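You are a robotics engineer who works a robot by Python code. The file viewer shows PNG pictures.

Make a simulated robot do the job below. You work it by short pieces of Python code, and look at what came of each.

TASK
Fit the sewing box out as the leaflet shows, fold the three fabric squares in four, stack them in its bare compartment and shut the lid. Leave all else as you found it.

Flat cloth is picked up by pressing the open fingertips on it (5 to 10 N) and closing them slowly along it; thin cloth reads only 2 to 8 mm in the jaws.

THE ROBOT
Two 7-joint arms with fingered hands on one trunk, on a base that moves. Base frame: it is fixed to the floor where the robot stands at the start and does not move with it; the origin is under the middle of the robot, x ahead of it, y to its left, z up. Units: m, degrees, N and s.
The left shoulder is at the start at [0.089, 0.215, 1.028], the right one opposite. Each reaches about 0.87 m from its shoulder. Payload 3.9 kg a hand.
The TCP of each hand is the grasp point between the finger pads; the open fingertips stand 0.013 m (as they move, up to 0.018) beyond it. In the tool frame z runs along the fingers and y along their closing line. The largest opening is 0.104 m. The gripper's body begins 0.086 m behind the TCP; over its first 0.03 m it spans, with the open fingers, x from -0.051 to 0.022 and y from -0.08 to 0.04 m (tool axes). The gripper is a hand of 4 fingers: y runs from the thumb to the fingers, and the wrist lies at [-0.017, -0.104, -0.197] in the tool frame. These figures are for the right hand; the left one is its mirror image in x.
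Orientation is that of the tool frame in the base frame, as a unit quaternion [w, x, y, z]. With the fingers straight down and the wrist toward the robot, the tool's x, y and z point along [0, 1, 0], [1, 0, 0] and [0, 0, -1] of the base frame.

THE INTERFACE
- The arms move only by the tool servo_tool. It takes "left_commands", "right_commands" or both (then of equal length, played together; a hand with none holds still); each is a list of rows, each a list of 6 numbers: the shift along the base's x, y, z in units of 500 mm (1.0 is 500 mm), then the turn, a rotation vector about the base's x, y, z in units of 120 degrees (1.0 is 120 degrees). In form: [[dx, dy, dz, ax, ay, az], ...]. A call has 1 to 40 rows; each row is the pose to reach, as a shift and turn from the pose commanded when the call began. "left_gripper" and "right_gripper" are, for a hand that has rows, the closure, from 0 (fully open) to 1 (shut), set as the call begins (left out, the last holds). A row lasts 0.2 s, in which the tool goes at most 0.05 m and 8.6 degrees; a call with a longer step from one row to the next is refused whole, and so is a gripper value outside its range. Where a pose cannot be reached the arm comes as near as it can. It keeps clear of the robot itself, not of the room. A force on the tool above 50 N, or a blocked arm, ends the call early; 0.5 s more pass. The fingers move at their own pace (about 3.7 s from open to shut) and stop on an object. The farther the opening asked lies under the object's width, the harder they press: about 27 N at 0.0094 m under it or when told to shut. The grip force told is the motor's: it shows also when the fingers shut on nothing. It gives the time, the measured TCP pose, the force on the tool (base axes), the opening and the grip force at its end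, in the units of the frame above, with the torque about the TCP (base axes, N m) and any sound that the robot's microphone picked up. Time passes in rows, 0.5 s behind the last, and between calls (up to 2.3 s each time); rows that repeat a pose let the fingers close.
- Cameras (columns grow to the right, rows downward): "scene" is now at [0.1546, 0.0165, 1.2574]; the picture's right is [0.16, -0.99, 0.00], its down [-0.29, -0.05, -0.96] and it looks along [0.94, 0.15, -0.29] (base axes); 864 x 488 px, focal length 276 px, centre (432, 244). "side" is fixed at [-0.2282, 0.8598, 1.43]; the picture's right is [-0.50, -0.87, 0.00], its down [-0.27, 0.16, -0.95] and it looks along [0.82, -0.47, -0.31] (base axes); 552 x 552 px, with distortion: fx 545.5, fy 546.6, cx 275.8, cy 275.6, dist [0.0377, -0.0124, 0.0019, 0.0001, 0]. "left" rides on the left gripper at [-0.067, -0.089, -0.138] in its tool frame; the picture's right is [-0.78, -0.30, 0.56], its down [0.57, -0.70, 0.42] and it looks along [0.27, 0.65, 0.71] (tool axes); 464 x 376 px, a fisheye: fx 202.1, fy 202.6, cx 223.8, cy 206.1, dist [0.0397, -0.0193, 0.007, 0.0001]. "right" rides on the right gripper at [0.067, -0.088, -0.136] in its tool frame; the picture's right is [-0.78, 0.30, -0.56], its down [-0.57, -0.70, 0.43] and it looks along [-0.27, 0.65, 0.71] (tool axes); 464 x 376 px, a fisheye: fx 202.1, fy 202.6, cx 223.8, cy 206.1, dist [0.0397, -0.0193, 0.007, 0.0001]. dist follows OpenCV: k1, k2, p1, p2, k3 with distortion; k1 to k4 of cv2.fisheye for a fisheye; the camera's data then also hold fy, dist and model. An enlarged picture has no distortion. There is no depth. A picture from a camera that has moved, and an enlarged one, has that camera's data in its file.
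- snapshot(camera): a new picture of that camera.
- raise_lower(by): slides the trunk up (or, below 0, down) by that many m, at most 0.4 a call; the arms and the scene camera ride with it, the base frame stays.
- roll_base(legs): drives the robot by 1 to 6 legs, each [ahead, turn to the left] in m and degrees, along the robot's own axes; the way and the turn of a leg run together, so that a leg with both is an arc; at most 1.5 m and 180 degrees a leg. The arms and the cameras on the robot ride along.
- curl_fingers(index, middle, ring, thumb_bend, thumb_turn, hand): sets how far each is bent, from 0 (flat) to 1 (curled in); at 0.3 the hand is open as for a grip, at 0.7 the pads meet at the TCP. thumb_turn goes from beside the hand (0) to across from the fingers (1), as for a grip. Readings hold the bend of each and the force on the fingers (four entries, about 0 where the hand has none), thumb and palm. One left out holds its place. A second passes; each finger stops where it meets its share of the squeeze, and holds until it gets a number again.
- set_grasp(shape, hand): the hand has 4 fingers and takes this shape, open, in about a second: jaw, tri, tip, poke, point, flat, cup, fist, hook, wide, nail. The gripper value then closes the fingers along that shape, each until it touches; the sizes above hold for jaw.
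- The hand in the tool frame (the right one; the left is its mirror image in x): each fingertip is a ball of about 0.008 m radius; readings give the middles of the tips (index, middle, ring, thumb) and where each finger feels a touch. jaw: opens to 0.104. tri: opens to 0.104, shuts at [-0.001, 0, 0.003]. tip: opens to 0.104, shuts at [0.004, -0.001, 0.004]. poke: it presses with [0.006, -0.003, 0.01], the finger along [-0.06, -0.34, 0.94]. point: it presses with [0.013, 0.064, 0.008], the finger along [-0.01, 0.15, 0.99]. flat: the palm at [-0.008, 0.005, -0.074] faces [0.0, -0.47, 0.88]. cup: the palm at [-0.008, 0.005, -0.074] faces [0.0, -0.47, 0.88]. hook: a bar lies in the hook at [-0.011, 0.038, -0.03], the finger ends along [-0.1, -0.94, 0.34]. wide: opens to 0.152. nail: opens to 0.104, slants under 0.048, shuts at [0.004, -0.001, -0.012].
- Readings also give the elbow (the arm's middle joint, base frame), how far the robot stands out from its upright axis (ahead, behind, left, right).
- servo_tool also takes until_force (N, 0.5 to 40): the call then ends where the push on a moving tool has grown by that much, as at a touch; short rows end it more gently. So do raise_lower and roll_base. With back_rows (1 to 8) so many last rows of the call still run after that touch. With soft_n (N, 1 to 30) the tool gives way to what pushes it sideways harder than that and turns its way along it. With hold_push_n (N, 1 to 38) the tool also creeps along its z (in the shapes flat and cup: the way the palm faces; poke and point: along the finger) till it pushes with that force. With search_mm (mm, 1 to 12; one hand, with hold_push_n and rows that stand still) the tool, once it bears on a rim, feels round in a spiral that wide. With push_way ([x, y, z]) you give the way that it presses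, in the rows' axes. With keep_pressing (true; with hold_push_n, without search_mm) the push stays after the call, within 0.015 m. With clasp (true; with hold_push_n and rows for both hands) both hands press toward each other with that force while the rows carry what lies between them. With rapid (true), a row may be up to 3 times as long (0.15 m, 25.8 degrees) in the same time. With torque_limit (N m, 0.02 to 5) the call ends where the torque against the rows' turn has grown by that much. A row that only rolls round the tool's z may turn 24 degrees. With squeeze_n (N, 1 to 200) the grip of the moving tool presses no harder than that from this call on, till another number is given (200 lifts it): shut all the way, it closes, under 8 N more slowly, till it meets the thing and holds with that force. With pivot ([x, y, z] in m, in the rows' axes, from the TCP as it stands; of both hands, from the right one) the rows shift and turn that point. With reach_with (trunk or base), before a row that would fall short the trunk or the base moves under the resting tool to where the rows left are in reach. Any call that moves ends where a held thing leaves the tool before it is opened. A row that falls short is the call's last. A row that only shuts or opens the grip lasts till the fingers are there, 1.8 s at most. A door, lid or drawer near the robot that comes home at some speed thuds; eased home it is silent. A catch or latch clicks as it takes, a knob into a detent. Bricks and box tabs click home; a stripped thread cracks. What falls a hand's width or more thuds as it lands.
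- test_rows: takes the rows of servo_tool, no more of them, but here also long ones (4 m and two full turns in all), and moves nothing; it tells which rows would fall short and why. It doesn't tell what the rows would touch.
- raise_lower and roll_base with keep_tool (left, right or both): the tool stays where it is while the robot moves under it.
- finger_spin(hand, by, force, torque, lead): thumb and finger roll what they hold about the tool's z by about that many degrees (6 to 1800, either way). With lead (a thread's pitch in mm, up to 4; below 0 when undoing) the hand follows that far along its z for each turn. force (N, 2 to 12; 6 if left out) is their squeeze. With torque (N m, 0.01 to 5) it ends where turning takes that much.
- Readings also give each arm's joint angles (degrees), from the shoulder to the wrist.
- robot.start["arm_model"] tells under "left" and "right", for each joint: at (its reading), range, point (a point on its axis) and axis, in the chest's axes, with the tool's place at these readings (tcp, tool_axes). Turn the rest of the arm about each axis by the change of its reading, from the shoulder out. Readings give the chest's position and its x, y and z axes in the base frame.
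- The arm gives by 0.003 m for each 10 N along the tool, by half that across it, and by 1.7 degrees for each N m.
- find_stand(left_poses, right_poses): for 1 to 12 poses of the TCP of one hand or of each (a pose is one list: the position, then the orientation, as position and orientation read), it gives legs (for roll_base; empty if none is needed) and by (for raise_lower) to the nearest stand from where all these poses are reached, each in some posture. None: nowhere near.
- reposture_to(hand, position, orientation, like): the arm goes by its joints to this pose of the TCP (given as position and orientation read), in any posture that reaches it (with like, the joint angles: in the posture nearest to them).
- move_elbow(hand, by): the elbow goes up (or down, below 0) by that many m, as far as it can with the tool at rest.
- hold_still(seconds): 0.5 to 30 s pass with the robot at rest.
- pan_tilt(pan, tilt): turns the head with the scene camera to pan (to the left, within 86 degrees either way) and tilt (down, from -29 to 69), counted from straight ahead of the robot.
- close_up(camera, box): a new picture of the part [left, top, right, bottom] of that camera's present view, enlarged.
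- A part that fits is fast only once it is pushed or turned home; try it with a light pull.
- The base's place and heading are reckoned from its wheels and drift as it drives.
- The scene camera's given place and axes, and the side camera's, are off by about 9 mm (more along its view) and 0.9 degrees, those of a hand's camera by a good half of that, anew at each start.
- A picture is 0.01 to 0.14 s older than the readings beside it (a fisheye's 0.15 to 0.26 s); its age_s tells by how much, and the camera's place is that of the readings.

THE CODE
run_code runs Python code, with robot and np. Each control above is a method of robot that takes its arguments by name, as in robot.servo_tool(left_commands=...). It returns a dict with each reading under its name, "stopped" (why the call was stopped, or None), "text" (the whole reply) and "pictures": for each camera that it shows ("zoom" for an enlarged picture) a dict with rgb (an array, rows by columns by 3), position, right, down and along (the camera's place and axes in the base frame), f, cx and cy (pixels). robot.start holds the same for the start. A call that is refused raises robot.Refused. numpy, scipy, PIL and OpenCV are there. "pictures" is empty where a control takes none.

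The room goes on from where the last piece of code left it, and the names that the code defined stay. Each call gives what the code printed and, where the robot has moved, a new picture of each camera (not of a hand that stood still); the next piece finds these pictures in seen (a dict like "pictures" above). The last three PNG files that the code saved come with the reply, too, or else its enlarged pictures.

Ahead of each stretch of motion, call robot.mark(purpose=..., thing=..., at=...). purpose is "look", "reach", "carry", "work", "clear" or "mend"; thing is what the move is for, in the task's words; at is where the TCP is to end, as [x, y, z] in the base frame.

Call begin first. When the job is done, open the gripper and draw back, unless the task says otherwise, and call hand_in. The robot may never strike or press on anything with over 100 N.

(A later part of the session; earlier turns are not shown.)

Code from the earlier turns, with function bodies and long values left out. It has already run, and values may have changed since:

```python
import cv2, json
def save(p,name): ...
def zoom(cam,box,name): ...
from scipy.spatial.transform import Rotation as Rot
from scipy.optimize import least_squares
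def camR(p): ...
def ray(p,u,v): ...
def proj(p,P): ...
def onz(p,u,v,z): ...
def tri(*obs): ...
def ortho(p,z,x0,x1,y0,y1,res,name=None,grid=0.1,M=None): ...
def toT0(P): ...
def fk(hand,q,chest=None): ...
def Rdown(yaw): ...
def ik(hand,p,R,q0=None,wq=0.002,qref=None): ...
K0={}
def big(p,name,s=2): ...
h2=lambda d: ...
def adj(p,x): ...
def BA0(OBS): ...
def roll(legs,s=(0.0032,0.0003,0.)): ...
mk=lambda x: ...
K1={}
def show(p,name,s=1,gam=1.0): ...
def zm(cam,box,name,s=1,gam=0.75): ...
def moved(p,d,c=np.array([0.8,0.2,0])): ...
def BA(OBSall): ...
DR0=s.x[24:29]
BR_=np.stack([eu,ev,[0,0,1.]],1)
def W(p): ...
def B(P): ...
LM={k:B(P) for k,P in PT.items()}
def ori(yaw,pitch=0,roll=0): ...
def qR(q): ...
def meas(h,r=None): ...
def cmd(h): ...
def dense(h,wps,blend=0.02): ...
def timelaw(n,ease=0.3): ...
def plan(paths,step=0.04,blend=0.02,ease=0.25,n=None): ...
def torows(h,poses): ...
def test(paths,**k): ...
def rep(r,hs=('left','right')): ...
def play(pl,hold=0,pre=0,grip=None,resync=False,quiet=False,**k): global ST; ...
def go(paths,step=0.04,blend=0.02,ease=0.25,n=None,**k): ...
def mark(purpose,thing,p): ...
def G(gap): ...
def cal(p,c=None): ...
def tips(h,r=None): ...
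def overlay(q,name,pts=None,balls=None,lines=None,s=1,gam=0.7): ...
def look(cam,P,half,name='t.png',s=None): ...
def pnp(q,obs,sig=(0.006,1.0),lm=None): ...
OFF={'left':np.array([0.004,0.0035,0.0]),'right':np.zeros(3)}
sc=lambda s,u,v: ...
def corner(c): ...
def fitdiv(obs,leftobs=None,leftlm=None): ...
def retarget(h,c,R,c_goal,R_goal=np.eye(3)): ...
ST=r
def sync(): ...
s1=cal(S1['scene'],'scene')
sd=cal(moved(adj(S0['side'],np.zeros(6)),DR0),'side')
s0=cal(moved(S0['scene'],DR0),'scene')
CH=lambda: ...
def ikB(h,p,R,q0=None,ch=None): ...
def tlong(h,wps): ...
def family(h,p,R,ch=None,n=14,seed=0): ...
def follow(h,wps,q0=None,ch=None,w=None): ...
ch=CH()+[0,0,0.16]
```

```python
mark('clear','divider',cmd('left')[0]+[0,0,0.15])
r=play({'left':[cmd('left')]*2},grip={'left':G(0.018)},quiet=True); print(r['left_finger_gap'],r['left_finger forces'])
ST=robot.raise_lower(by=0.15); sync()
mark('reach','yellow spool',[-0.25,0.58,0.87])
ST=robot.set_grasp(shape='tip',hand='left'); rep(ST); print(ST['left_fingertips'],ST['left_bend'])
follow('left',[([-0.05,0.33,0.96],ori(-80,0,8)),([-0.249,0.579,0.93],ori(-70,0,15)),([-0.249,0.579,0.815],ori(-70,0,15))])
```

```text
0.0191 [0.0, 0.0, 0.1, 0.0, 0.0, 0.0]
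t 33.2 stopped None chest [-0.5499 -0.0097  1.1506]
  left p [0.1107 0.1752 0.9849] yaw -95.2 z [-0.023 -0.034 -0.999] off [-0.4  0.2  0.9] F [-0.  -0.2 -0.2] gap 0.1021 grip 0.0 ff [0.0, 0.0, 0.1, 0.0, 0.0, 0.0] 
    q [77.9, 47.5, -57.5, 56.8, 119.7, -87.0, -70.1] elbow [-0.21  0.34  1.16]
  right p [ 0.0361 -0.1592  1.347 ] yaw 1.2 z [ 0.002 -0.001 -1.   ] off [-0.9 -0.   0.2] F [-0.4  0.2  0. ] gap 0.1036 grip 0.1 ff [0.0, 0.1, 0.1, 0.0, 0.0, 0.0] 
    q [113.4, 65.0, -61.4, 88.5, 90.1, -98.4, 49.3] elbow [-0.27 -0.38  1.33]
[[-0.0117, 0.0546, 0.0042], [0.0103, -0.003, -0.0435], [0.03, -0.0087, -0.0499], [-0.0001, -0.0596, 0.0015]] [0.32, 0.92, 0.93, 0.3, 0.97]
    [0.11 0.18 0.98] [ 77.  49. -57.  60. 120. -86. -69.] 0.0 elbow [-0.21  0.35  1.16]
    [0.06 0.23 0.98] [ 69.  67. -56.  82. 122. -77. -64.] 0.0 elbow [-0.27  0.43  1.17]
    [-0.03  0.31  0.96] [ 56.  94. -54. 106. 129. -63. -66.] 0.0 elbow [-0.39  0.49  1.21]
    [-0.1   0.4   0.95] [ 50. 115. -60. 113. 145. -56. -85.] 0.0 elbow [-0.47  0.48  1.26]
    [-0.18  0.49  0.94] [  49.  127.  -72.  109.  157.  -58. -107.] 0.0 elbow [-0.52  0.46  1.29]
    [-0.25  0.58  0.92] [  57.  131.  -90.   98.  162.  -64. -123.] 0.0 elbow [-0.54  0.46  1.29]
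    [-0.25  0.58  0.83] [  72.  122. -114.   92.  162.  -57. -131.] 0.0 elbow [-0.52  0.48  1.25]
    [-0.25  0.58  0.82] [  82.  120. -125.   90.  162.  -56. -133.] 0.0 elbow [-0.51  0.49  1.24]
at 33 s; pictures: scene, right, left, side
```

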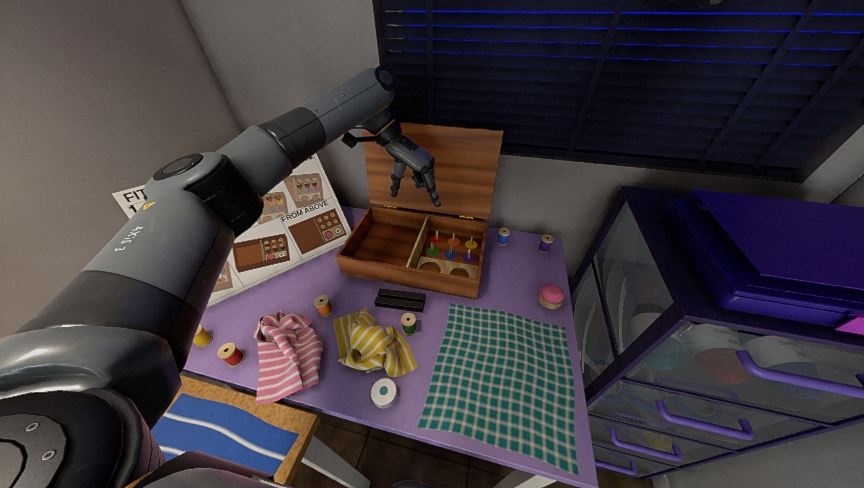

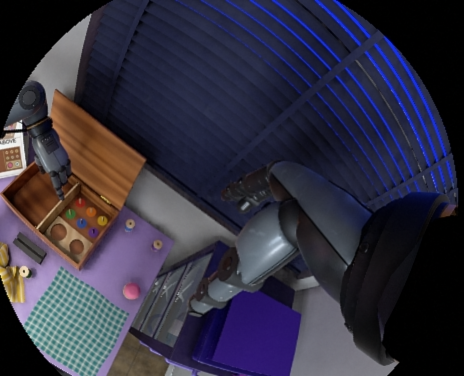

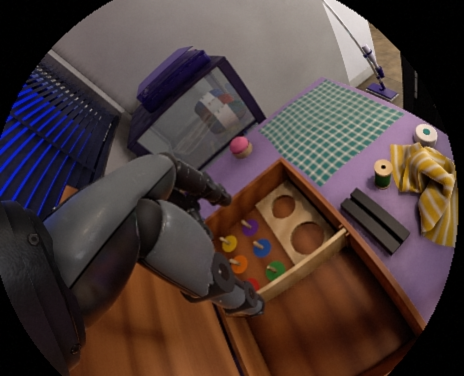

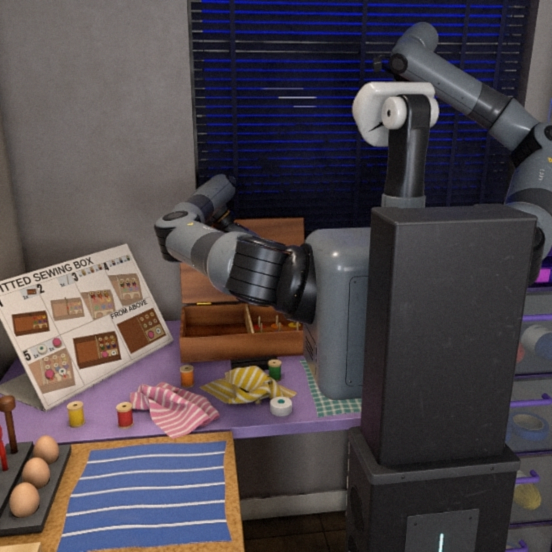

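```python
PIN={'left':np.array([-0.0045,-0.0015,0.0035]),'right':np.array([0.0045,-0.0015,0.0035])}
def at(h,P,R,off=None): return (np.array(P,float)-R@PIN[h]-(OFF[h] if off is None else np.array(off)),R)
Ry=ori(-70,0,22)
wp=[([-0.06,0.31,0.96],ori(-82,0,10)),at('left',[-0.249,0.579,0.90],Ry),at('left',[-0.249,0.579,0.855],Ry)]
print(tlong('left',wp+[at('left',[-0.249,0.579,0.813],Ry)]))
rt=test({'left':wp})
if 'every row' in rt['text']:
    mark('reach','yellow spool',wp[-1][0]); r=go({'left':wp},blend=0.04,grip={'left':G(0.05)}); print(r['left_fingertips'])
    A1=look('scene',[-0.249,0.579,0.84],50); overlay(cal(A1),'z1.png',LM,tips('left'))
    A2=look('left',[-0.249,0.579,0.84],60); overlay(cal(A2),'z2.png',LM,tips('left'),s=2)
    A3=look('side',[-0.249,0.579,0.85],46); overlay(cal(moved(A3,DR0),'side'),'z3.png',LM,tips('left'),s=1.5)
```

```text
every row is in reach
19 rows: every row is in reach
left fingertips at the last pose, as now bent (base frame): [[0.838, 0.669, 0.853], [0.843, 0.727, 0.906], [0.859, 0.732, 0.918], [0.852, 0.783, 0.86]]
t 37.4 stopped None chest [-0.5499 -0.0095  1.1518]
  left p [-0.2505  0.5755  0.8603] yaw -70.3 z [ 0.346  0.129 -0.929] off [-0.7  0.5  0.4] F [-0.3 -0.4  0.2] gap 0.0493 grip 0.1 ff [0.1, 0.0, 0.0, 0.1, 0.1, 0.1] 
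    q [78.2, 130.1, -115.2, 99.1, 158.2, -55.2, -132.0] elbow [-0.56  0.47  1.25]
  >> left joints allow a turn about the tool's z of: [120.0, -50.0]
[[-0.0101, 0.0315, 0.0039], [0.0103, -0.0043, -0.045], [0.0296, -0.0073, -0.053], [-0.0001, -0.0335, 0.0032]]
at 37 s; pictures: scene, left, side, z1.png, z2.png, z3.png
```

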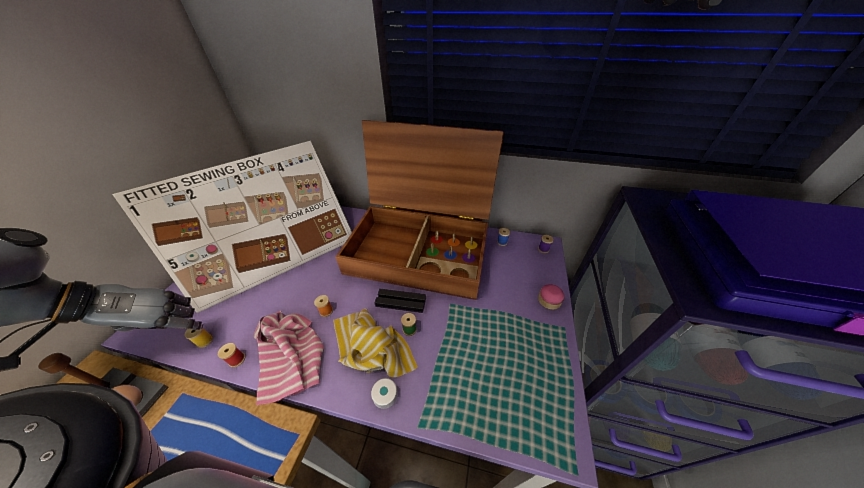

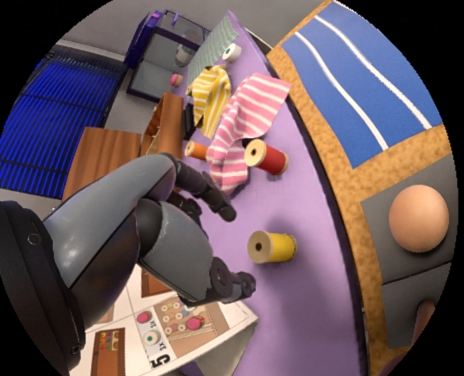

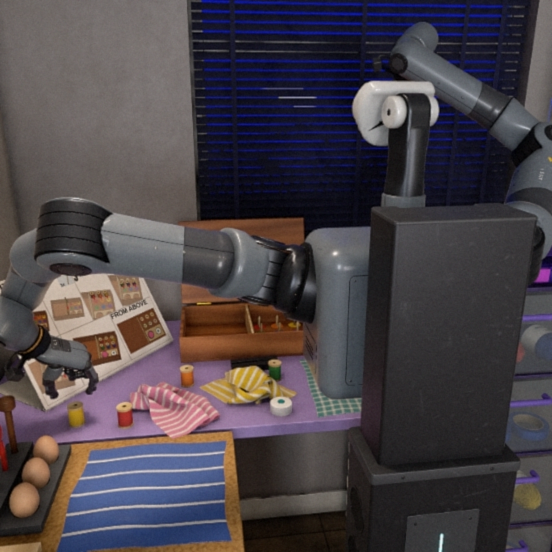

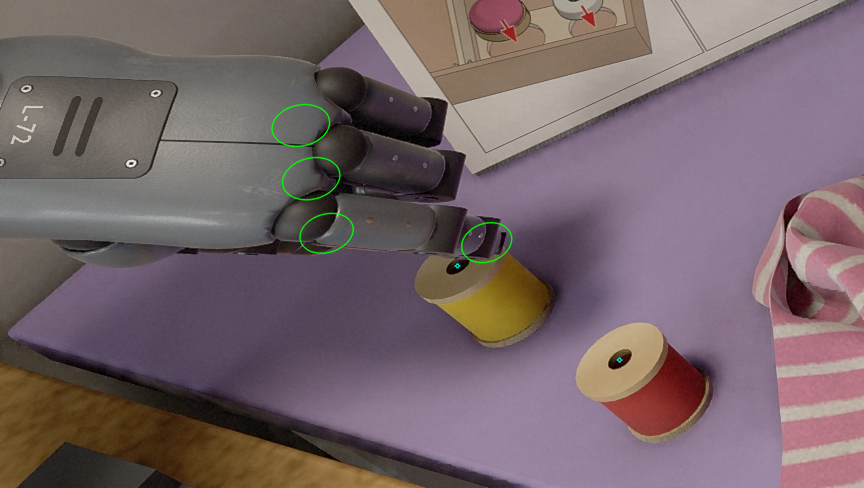

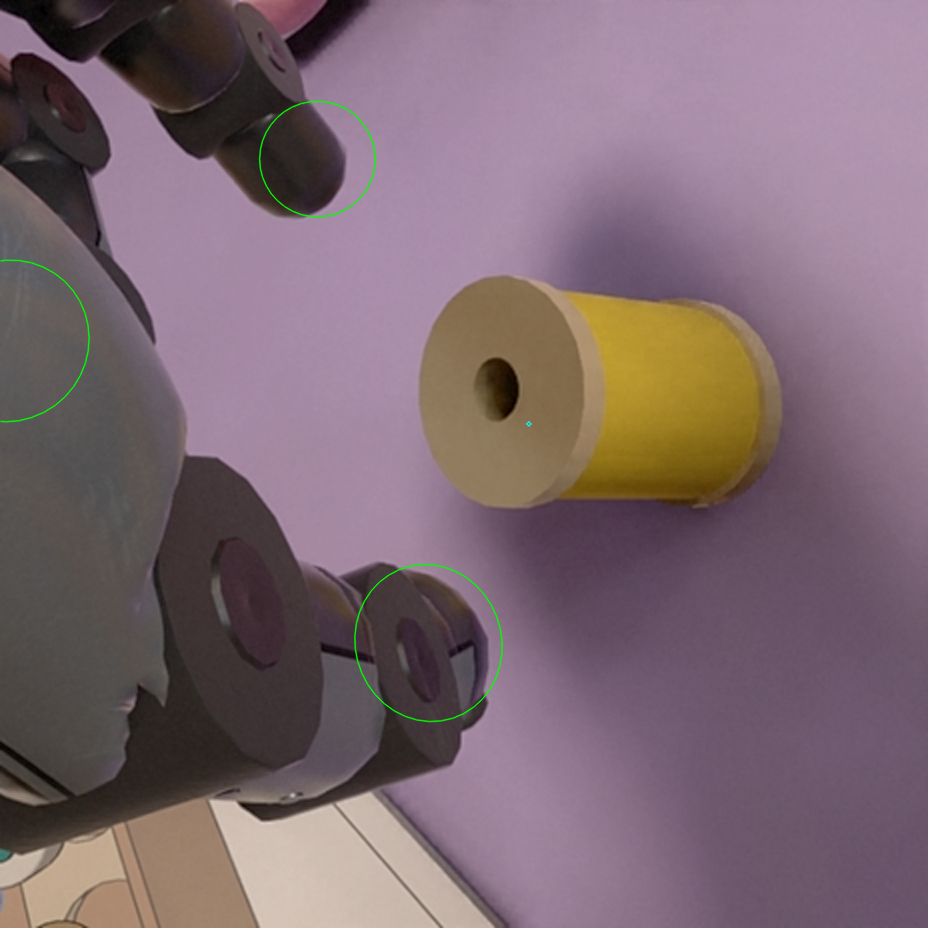

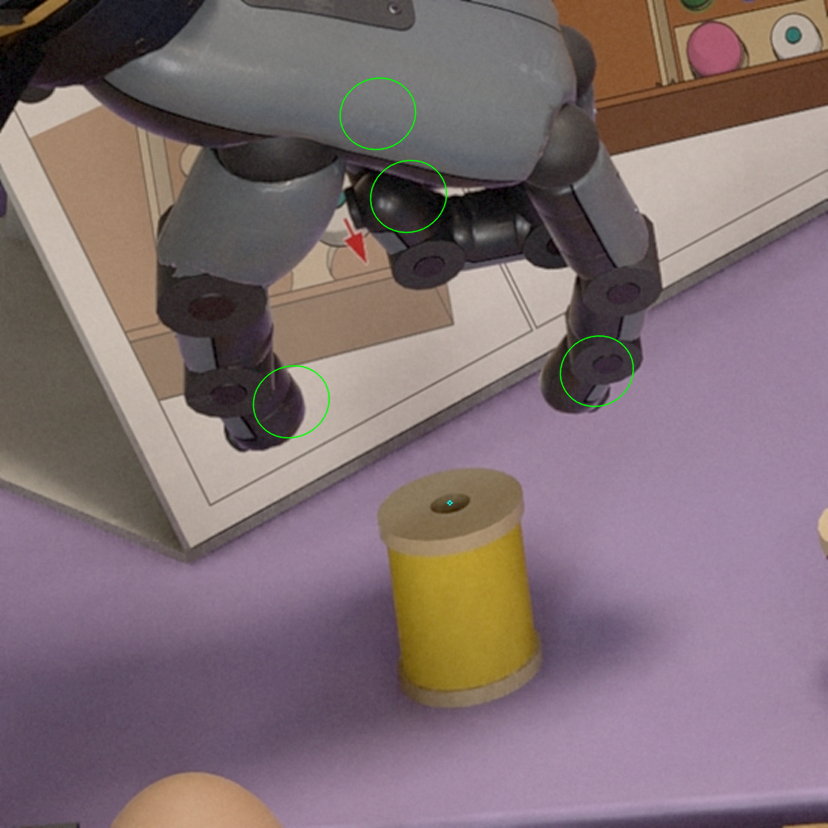

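```python
cside=lambda p:cal(moved(p,DR0),'side')
T=tips('left'); qs=cside(A3)
P,e=tri((cal(A1),481,238),(qs,*sc(1.5,574,381))); print('index',(P-T[0])*1000,e*1000)
o,d=ray(qs,*sc(1.5,268,412)); print('thumb',((o+d*((T[3]-o)@d))-T[3])*1000)
ql=cal(A2); print('spool by hand cam',onz(ql,*sc(2,496,389),0.822),'cam at',ql['position'])
sn=cal(seen['scene'],'scene')
print('knob',tri((sn,55,362),(sd,7,403),(s0,192,290)))
print('egg',tri((s1,72,339),(sd,46,449),(s0,203,325)))
print('red knob',tri((sd,0,440),(s0,172,305)))
A4=zm('side',[0,300,130,430],'z1.png',1.5)
A5=zm('scene',[0,280,240,415],'z2.png',1)
```

```text
index [ 1.7306  5.9499 -2.7569] [0.5763 0.5763]
thumb [-2.0602  4.6335 -1.234 ]
spool by hand cam [-0.2441  0.5728  0.822 ] cam at [-0.3794  0.6177  0.9666]
knob (array([-0.3761,  0.661 ,  0.9084]), array([0.0016, 0.001 , 0.0023]))
egg (array([-0.3877,  0.6017,  0.8141]), array([0.0011, 0.0012, 0.0006]))
red knob (array([-0.4303,  0.6603,  0.8756]), array([0.0051, 0.0051]))
at 37 s; pictures: z1.png, z2.png
```

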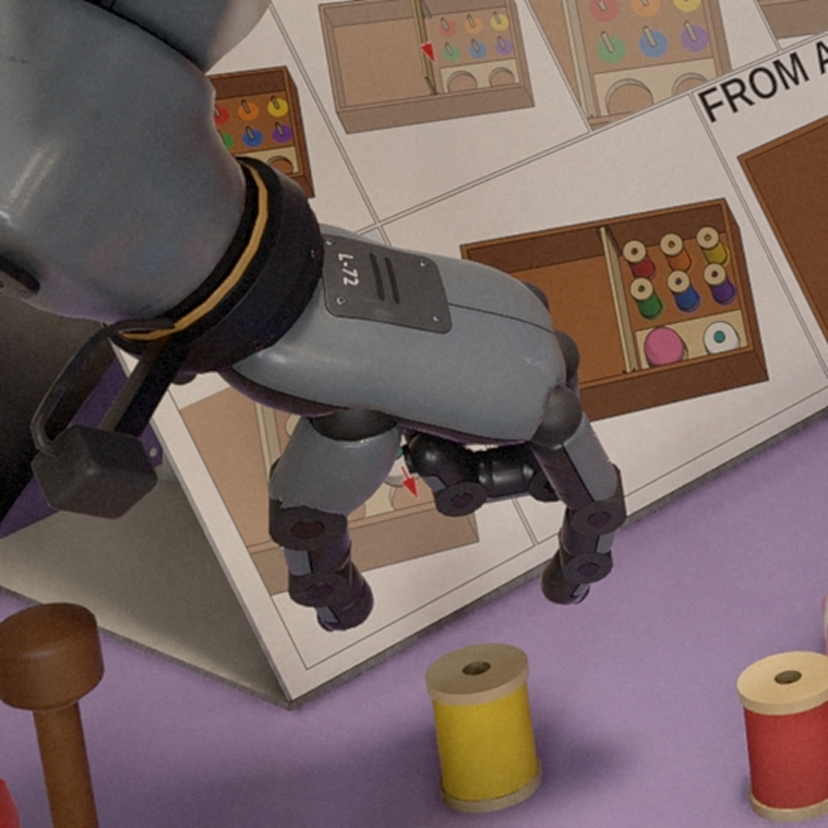

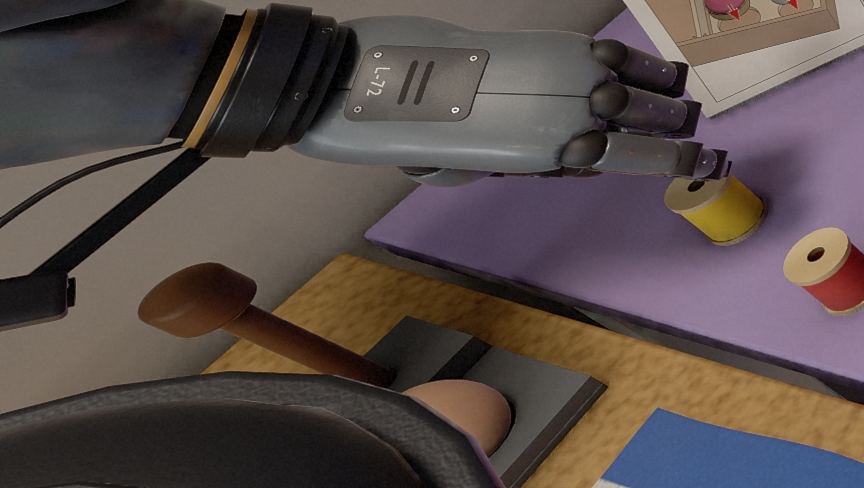

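```python
OFFn=np.array([0.0012,0.0055,-0.0025])
Ry=ori(-48,0,22)
wp=[at('left',[-0.2491,0.579,0.838],Ry,OFFn),at('left',[-0.2491,0.579,0.8132],Ry,OFFn)]
rt=test({'left':wp},step=0.028)
if 'every row' in rt['text']:
    mark('reach','yellow spool',wp[-1][0]); r=go({'left':wp},step=0.028,blend=0.01,grip={'left':G(0.042)})
    A2=look('left',[-0.249,0.579,0.815],60); overlay(cal(A2),'z2.png',LM,tips('left'),s=1.5)
    A1=look('scene',[-0.249,0.579,0.82],41); overlay(cal(A1),'z1.png',LM,tips('left'))
```

```text
7 rows: every row is in reach
left fingertips at the last pose, as now bent (base frame): [[0.855, 0.69, 0.814], [0.844, 0.724, 0.867], [0.857, 0.732, 0.882], [0.841, 0.755, 0.819]]
t 39.2 stopped None chest [-0.5501 -0.0096  1.1514]
  left p [-0.2474  0.5753  0.8216] yaw -48.0 z [ 0.275  0.253 -0.928] off [-0.3  1.   1. ] F [ 0.1 -0.4  0.6] gap 0.0422 grip 0.1 ff [0.0, 0.0, 0.1, 0.0, 0.0, 0.0] 
    q [82.8, 133.3, -123.9, 107.3, 155.7, -33.0, -117.4] elbow [-0.57  0.47  1.25]
  >> left joints allow a turn about the tool's z of: [170.0, -80.0]
at 39 s; pictures: scene, left, side, z2.png, z1.png
```

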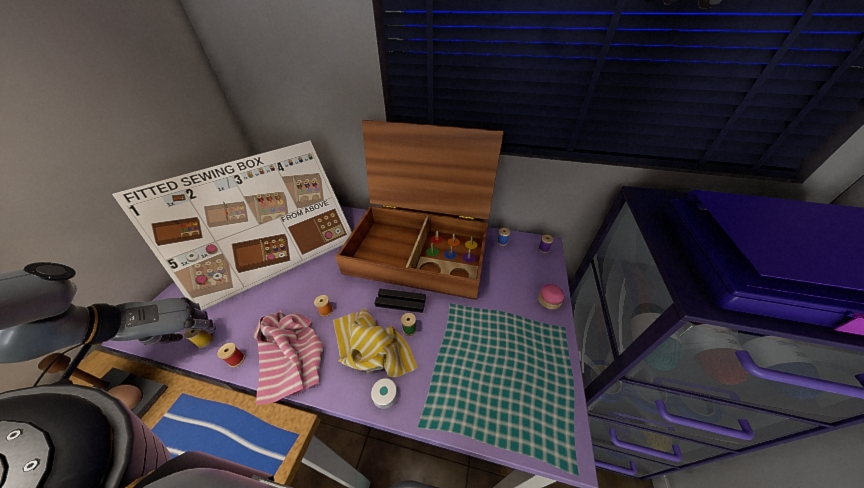

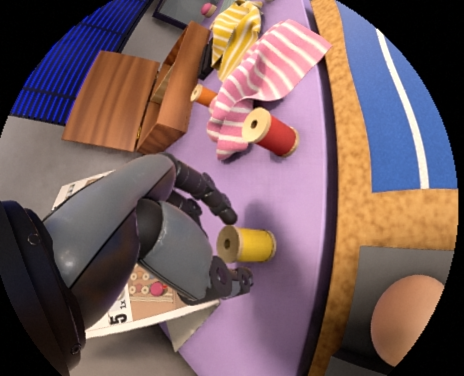

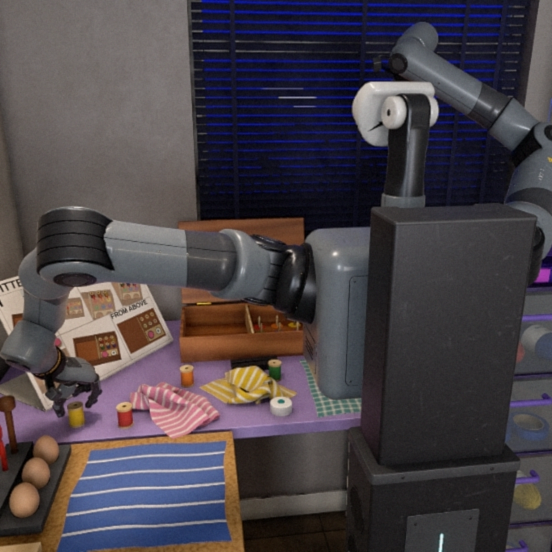

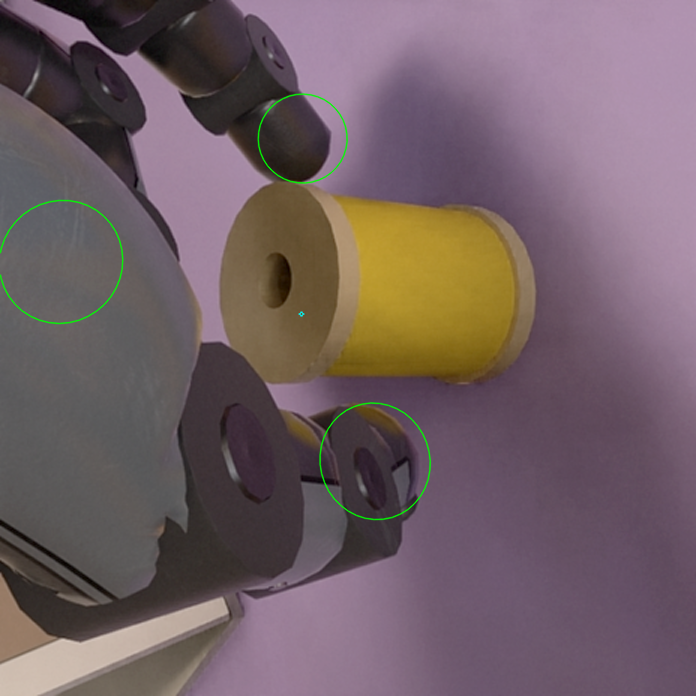

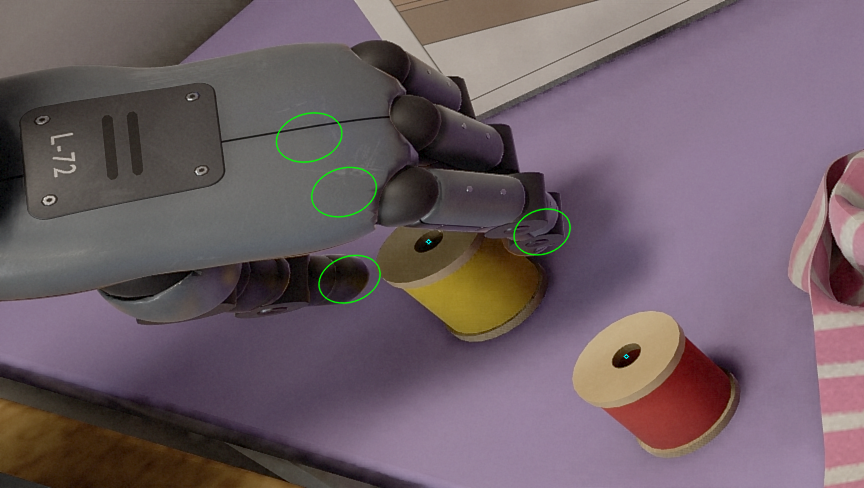

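```python
r=play({'left':[cmd('left')]*3},grip={'left':1.0},squeeze_n=7); print(r['left_fingertips'])
assert 0.022<r['left_finger_gap']<0.034
p0,R0=cmd('left'); Rp=ori(-75,0,22); pg=LM['pY']
wp=[(p0+[0,0,0.07],R0),at('left',[-0.1,0.33,0.935],ori(-62,0,22)),at('left',[pg[0]-0.02,pg[1]+0.01,0.915],Rp),at('left',[pg[0]-0.002,pg[1],0.864],Rp,[0.004,0.004,0])]
rt=test({'left':wp},blend=0.03)
if 'every row' in rt['text']:
    mark('carry','yellow spool',wp[-1][0]); r=go({'left':wp},blend=0.03)
    A1=look('scene',pg+[0,0,0.025],41); overlay(cal(A1),'z1.png',LM,s=1.5)
    A2=look('left',pg+[0,0,0.01],60); overlay(cal(A2),'z2.png',LM,s=2)
    A3=look('right',pg+[0,0,0.02],32); overlay(cal(A3),'z3.png',LM,s=2,gam=.6)
```

```text
t 41.1 stopped None chest [-0.5502 -0.0094  1.1514]
  left p [-0.2476  0.5752  0.8216] yaw -48.2 z [ 0.275  0.252 -0.928] off [-0.5  0.9  1. ] F [-0.2 -0.3  0.4] gap 0.0277 grip 7.1 ff [5.3, 0.1, 0.0, 0.0, 5.4, 0.0] 
    q [82.7, 133.4, -123.8, 107.3, 155.6, -33.0, -117.3] elbow [-0.57  0.47  1.25]
  >> left_mean force: [-0.23, -0.23, 0.46]
  >> left_touch: [[-0.0076, 0.015, 0.0042], -, -, [-0.0012, -0.0152, 0.0024]]
  >> right_mean force: [0.06, 0.31, -0.09]
  >> left joints allow a turn about the tool's z of: [170.0, -80.0]
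[[-0.0092, 0.0204, 0.0034], [0.0113, -0.0023, -0.0543], [0.0306, -0.0068, -0.0622], [-0.0004, -0.0211, 0.0026]]
26 rows: every row is in reach
left fingertips at the last pose, as now bent (base frame): [[1.041, 0.04, 0.863], [1.041, 0.064, 0.924], [1.056, 0.066, 0.939], [1.054, 0.08, 0.867]]
t 46.8 stopped None chest [-0.55   -0.0099  1.1525]
  left p [0.1841 0.0338 0.8694] yaw -75.0 z [ 0.362  0.1   -0.927] off [-1.1 -0.2  0.5] F [-0.2 -0.5  0.2] gap 0.0282 grip 6.8 ff [5.8, 0.1, 0.1, 0.0, 5.8, 0.1] 
    q [69.8, 35.8, -68.9, 71.2, 80.3, -42.0, -36.4] elbow [-0.2  0.3  1.1]
  >> left_touch: [[-0.0073, 0.015, 0.0036], -, -, [-0.0017, -0.0149, 0.0015]]
  >> left joints allow a turn about the tool's z of: [30.0, -150.0]
at 47 s; pictures: scene, left, side, z1.png, z2.png, z3.png
```

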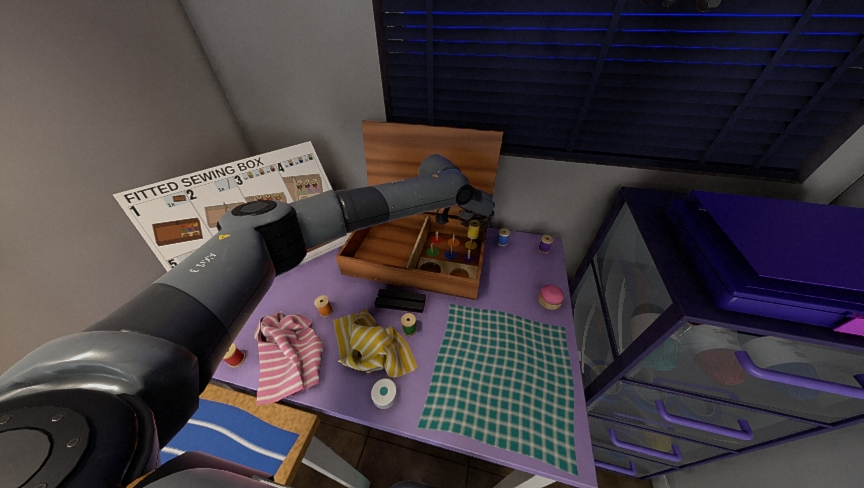

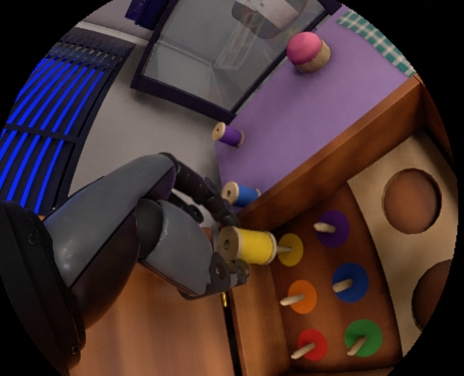

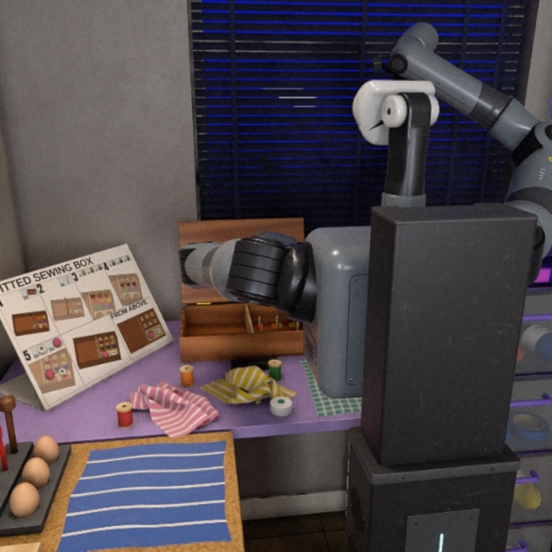

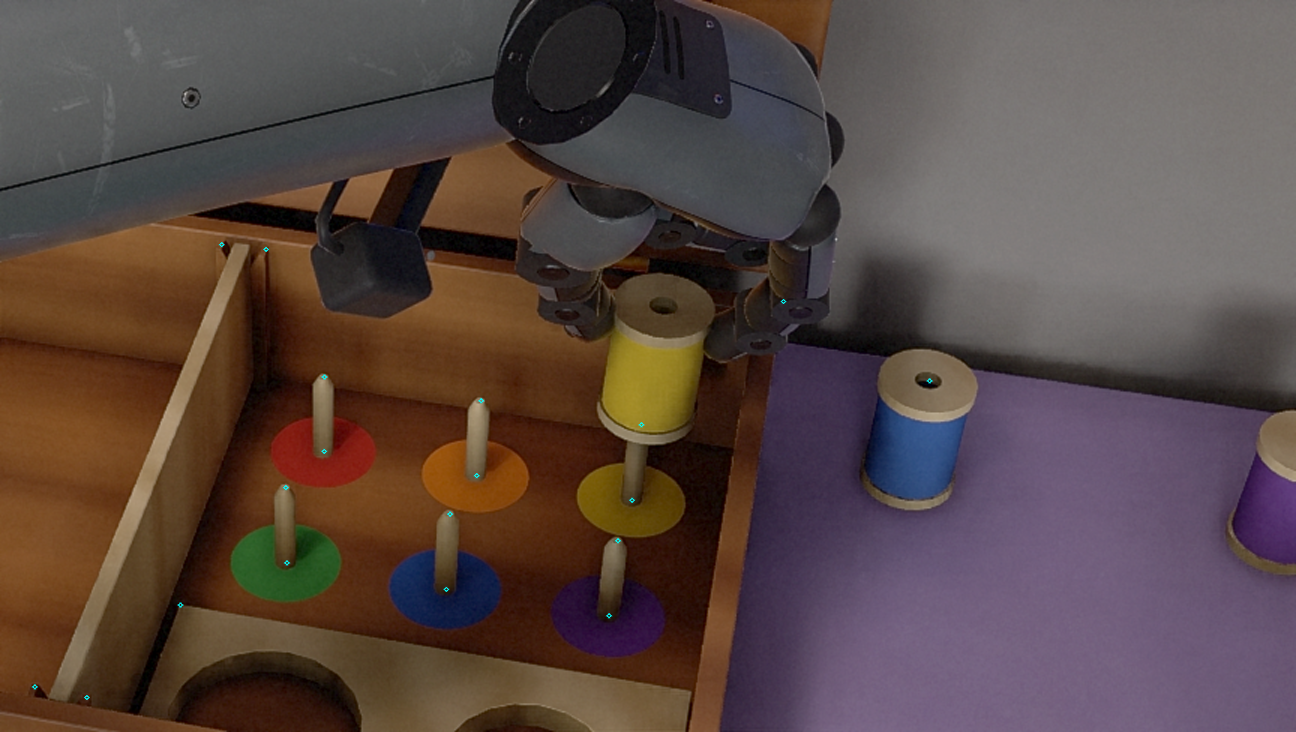

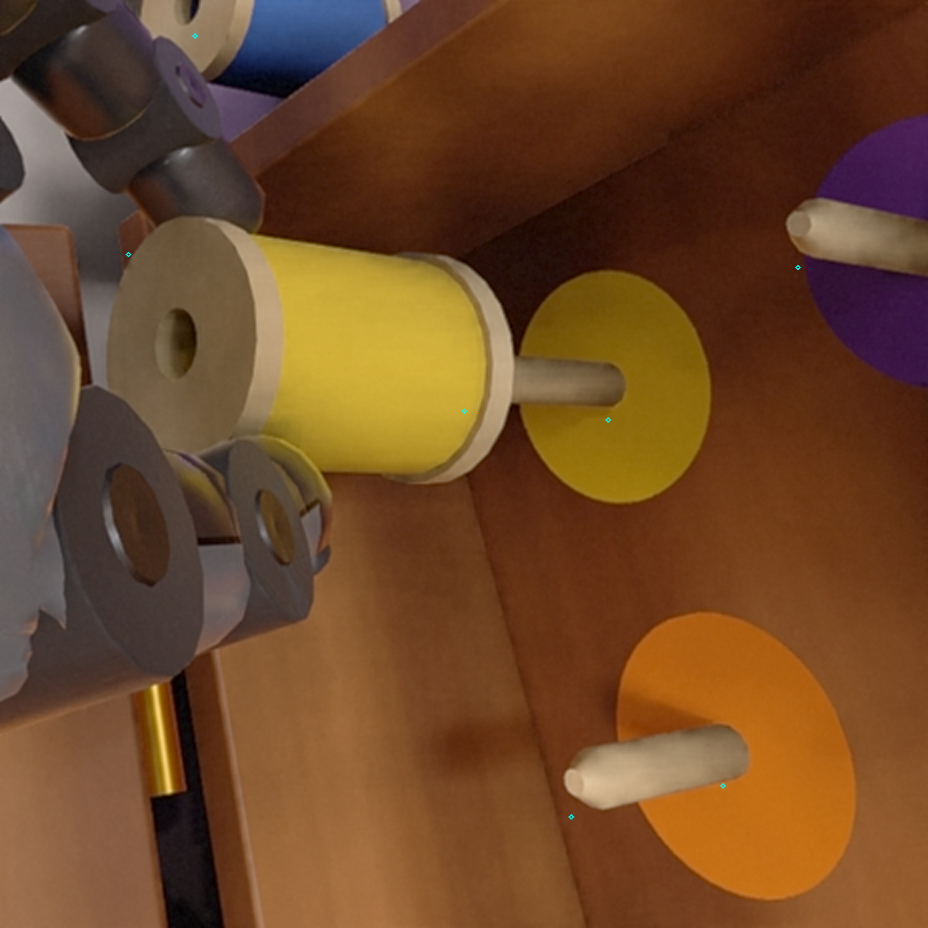

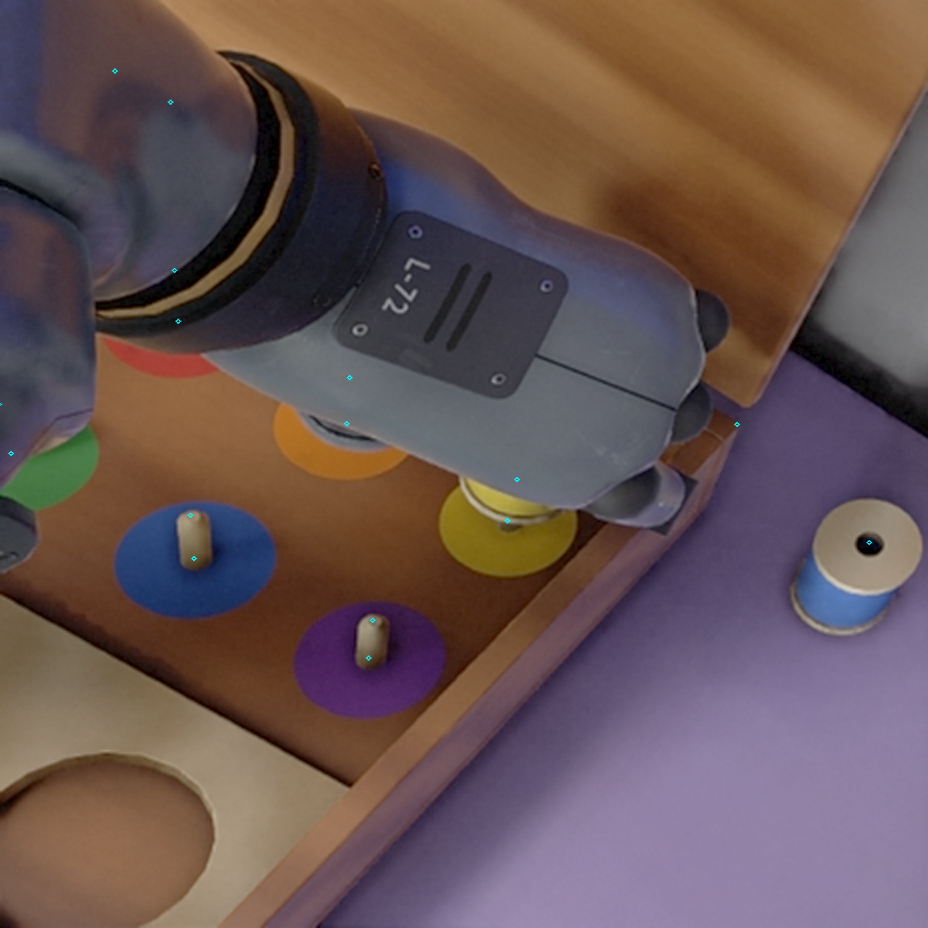

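```python
from scipy.ndimage import map_coordinates, gaussian_filter
def circ(c,r,n=None,N=60):
    n=np.array([0,0,1.]) if n is None else n/np.linalg.norm(n); a=np.cross([0,1.,0],n); a/=np.linalg.norm(a); b=np.cross(n,a); t=np.arange(N)*2*np.pi/N
    rad=np.outer(np.cos(t),a)+np.outer(np.sin(t),b); return np.array(c)+r*rad,rad,np.cross(n,rad)
def prep(q):
    if 'lab' not in q: q['lab']=[gaussian_filter(np.sqrt(q['rgb'][...,i]/255.),0.8) for i in range(3)]
    return q['lab']
def findedges(q,P,T,rng,thr=0.012):
    uv=proj(q,P); t=proj(q,P+T*1e-4)-uv; t/=np.linalg.norm(t,axis=1)[:,None]; n=np.stack([t[:,1],-t[:,0]],1)
    s=np.arange(-rng,rng+.01,0.25); X=uv[:,None]+s[None,:,None]*n[:,None]
    V=np.stack([sum(map_coordinates(ch,[(X+k*t[:,None])[...,1],(X+k*t[:,None])[...,0]],order=1,mode='nearest') for k in(-1,0,1))/3 for ch in prep(q)],-1)
    g=np.linalg.norm(V[:,4:]-V[:,:-4],axis=2); s2=s[2:-2]; i=(g*np.exp(-0.5*(s2/(rng*0.9))**2)).argmax(1)
    H,Wd=q['rgb'].shape[:2]; ok=(g[np.arange(len(i)),i]>thr)&(i>0)&(i<len(s2)-1)&(uv[:,0]>3)&(uv[:,0]<Wd-4)&(uv[:,1]>3)&(uv[:,1]<H-4)
    return uv+s2[i][:,None]*n,n,ok
def efit(model,x0,rngs=(6,4,2.5,2),prior=None,xs=0.001):
    "model(x) -> list of (camera, points, tangents, visible)"
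    x=np.array(x0,float)
    for rng in rngs:
        M=model(x); E=[findedges(q,P,T,rng) for q,P,T,v in M]; oks=[e[2]&m[3] for e,m in zip(E,M)]
        def f(y):
            r=[np.sum((proj(q,P)-e[0])*e[1],1)[ok] for (q,P,T,v),e,ok in zip(model(y),E,oks)]
            return np.concatenate(r+([prior(y)] if prior else []))
        s=least_squares(f,x,loss='cauchy',f_scale=max(0.5,rng/4),x_scale=xs); x=s.x
    J=s.jac; sd=np.sqrt(np.diag(np.linalg.pinv(J.T@J)))*0.6
    return x,sd,(len(s.fun),round(float(np.median(np.abs(s.fun))),2),round(float(np.mean(np.abs(s.fun)<1)),2))
SP=dict(R=0.0155,H=0.0434,F=0.004,r=0.004)
def spoolcurves(q,b,n,S=None):
    S=S or SP; n=n/np.linalg.norm(n); out=[]
    for h,r,vis in [(S['H'],S['R'],'far'),(S['H'],S['r'],'all'),(S['H']-S['F'],S['R'],'near'),(0,S['R'],'near')]:
        P,rad,T=circ(b+h*n,r,n,24 if vis=='all' else 60); d=q['position']-P; d/=np.linalg.norm(d,axis=1)[:,None]; c=np.sum(d*rad,1)
        out.append((q,P,T,{'far':c<0.0,'all':c<9,'near':c>0.0}[vis]))
    return out
def drawm(M,name,s=1,gam=0.7):
    q=M[0][0]; L=[]
    for q2,P,T,v in M:
        if q2['rgb'] is q['rgb']: L+=[[p-t*0.0003,p+t*0.0003] for p,t in zip(P[v],T[v])]
    overlay(q,name,lines=L,s=s,gam=gam)
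cams=[cal(K1['sDiv'],'scene'),cal(K1['sT'],'scene'),cal(K1['lDiv'],'left'),cal(moved(K0['sideBoxR'],DR0),'side')]
def m(x):
    S=dict(R=x[3],H=x[4],F=x[5],r=x[6]); return sum([spoolcurves(q,x[:3],np.array([0,0,1.]),S) for q in cams],[])
x,sd,st=efit(m,[LM['green'][0],LM['green'][1],0.7787,0.0155,0.0434,0.004,0.004]); print(x,sd*1000,st)
drawm([c for c in m(x) if c[0] is cams[1]],'z1.png',1.5)
cams2=[cal(K1['lBox'],'left'),cal(K1['rBox'],'right')]
def m2(x):
    out=[]
    for q in cams2:
        for c,r in [(LM['d'+k],x[0]) for k in 'ROYGBP']+[([x[1],x[2],0.7954],x[3]),([x[4],x[5],0.7954],x[6])]:
            P,rad,T=circ(c,r); out.append((q,P,T,np.ones(len(P),bool)))
    return out
h1=onz(cams2[1],*sc(2,343,563),0.7954); h2_=onz(cams2[1],*sc(2,520,664),0.7954)
x2,sd,st=efit(m2,[0.0175,h1[0],h1[1],0.03,h2_[0],h2_[1],0.027]); print(x2,sd*1000,st)
drawm(m2(x2),'z2.png',2)
```

```text
[-0.117   0.1398  0.7781  0.0161  0.0437  0.0042  0.0042] [0.0618 0.0309 0.172  0.0366 0.1722 0.0853 0.0442] (388, 0.24, 0.97)
[0.0181 0.0565 0.1334 0.0293 0.0564 0.0529 0.0254] [0.0347 0.0774 0.0788 0.0557 0.0777 0.0749 0.0542] (943, 0.25, 0.97)
at 47 s; pictures: z1.png, z2.png
```

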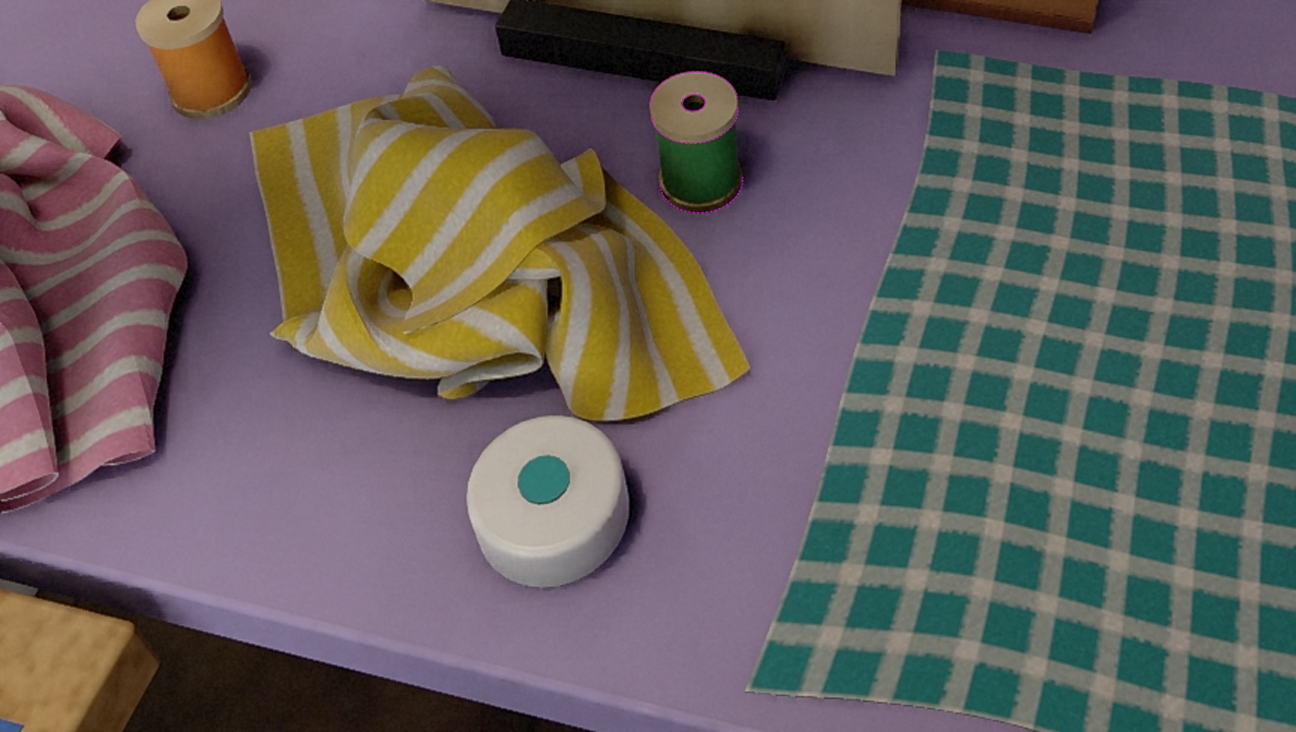

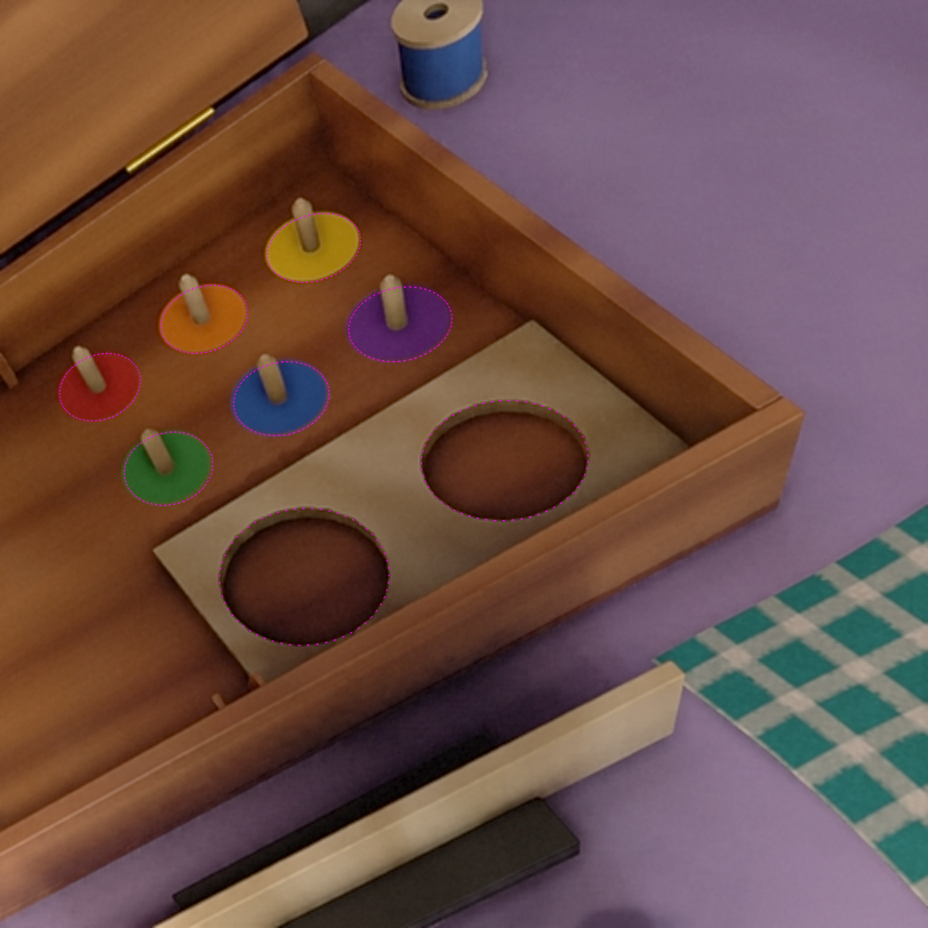

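```python
SP=dict(R=0.016,H=0.0435,F=0.0041,r=0.0042)
HOLE={'pin':(np.array([0.0565,0.1334,0.7954]),0.0293),'tape':(np.array([0.0564,0.0529,0.7954]),0.0254)}
SEATED=set(); FILLED=set()
def boxcurves(q):
    out=[]
    for k in 'ROYGBP':
        if k in SEATED: out+=spoolcurves(q,LM['d'+k],np.array([0,0,1.]))[:3]
        else: P,rad,T=circ(LM['d'+k],0.018); out.append((q,P,T,np.ones(len(P),bool)))
    for k,(c,r) in HOLE.items():
        if k not in FILLED: P,rad,T=circ(c,r); out.append((q,P,T,np.ones(len(P),bool)))
    return out
def shiftcam(q,x):
    q2=dict(q); prep(q); q2['lab']=q['lab']; q2['position']=q['position']+x[:3]; R=Rot.from_rotvec(x[3:6]).as_matrix()
    for k in('right','down','along'): q2[k]=R@q[k]
    return q2
def locate(q,coarse=True,sig=(0.004,0.6),x0=None):
    prep(q); x0=np.zeros(6) if x0 is None else np.r_[x0,0,0,0]
    if coarse:
        G_=np.sqrt(sum(cv2.Sobel(c,cv2.CV_64F,1,0)**2+cv2.Sobel(c,cv2.CV_64F,0,1)**2 for c in q['lab'])); G_=gaussian_filter(np.minimum(G_,0.15),1.2)
        P=np.vstack([P[v] for _,P,_,v in boxcurves(q)]); best=[]
        g=np.arange(-0.009,0.0091,0.00075)
        for a in g:
            for b in g:
                d=x0[:3]+a*q['right']+b*q['down']; uv=proj(q,P-d); best.append((map_coordinates(G_,[uv[:,1],uv[:,0]],order=1).sum(),tuple(d)))
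        x0[:3]=max(best)[1]
    x,sd,st=efit(lambda x:boxcurves(shiftcam(q,x)),x0,rngs=(8,5,3,2,2),prior=lambda x:np.r_[x[:3]/sig[0],x[3:]/np.radians(sig[1])])
    print('cam shift',(x[:3]*1000).round(1),np.degrees(x[3:]).round(2),st); return shiftcam(q,x)
def fitspool(cams,b0,n0=(0,0),rngs=(10,7,4,2.5,2)):
    mod=lambda x:sum([spoolcurves(q,x[:3],np.array([x[3],x[4],1.])) for q in cams],[])
    x,sd,st=efit(mod,np.r_[b0,n0],rngs=rngs,prior=lambda x:x[3:]/0.05)
    print('spool bottom',x[:3],'lean deg',np.degrees(x[3:]).round(1),'sd mm',(sd[:3]*1000).round(2),st); return x,mod
AW=look('left',[0.16,0.07,0.81],95)
qW=locate(cal(AW),x0=[0.002,0.003,0]); qS=locate(cal(A1)); qR_=locate(cal(A3))
top,e=tri((qS,*sc(1.5,662,306)),(cal(A2),*sc(2,176,344))); 
def same(qref,pref,p):
    "give another enlargement of the same camera the located pose"
    q=cal(p)
    for k in('position','right','down','along'): q[k]=qref[k]
    return q
qL=same(qW,AW,A2)
b0=onz(qS,*sc(1.5,662,306),0.873)-[0,0,0.0435]
x,mod=fitspool([qL,qS,qW],b0); print('to peg',(x[:3]-LM['pY'])*1000)
fitspool([qL],x[:3],x[3:]); fitspool([qS],x[:3],x[3:])
drawm(spoolcurves(qW,x[:3],np.array([x[3],x[4],1.]))+boxcurves(qW),'z1.png',2)
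drawm(spoolcurves(qR_,x[:3],np.array([x[3],x[4],1.]))+boxcurves(qR_),'z2.png',2)
```

```text
cam shift [ 3.8  0.5 -3.9] [ 1.08 -0.2   0.22] (426, 0.24, 0.98)
cam shift [ 0.5  0.3 -1.1] [-0.02 -0.02 -0.03] (403, 0.25, 0.99)
cam shift [ 0.6 -3.4 -1.6] [ 0.32 -0.    0.08] (288, 0.24, 0.95)
spool bottom [0.188  0.0377 0.8271] lean deg [ 0.8 -2.1] sd mm [0.12 0.08 0.13] (313, 0.26, 0.91)
to peg [ 0.0268 -0.9594  6.482 ]
spool bottom [0.1876 0.038  0.8279] lean deg [ 0.6 -1.8] sd mm [0.14 0.08 0.14] (100, 0.24, 0.97)
spool bottom [0.1855 0.0371 0.8269] lean deg [ 8.4 -0.6] sd mm [1.72 0.24 1.41] (105, 0.4, 0.88)
at 47 s; pictures: z1.png, z2.png
```

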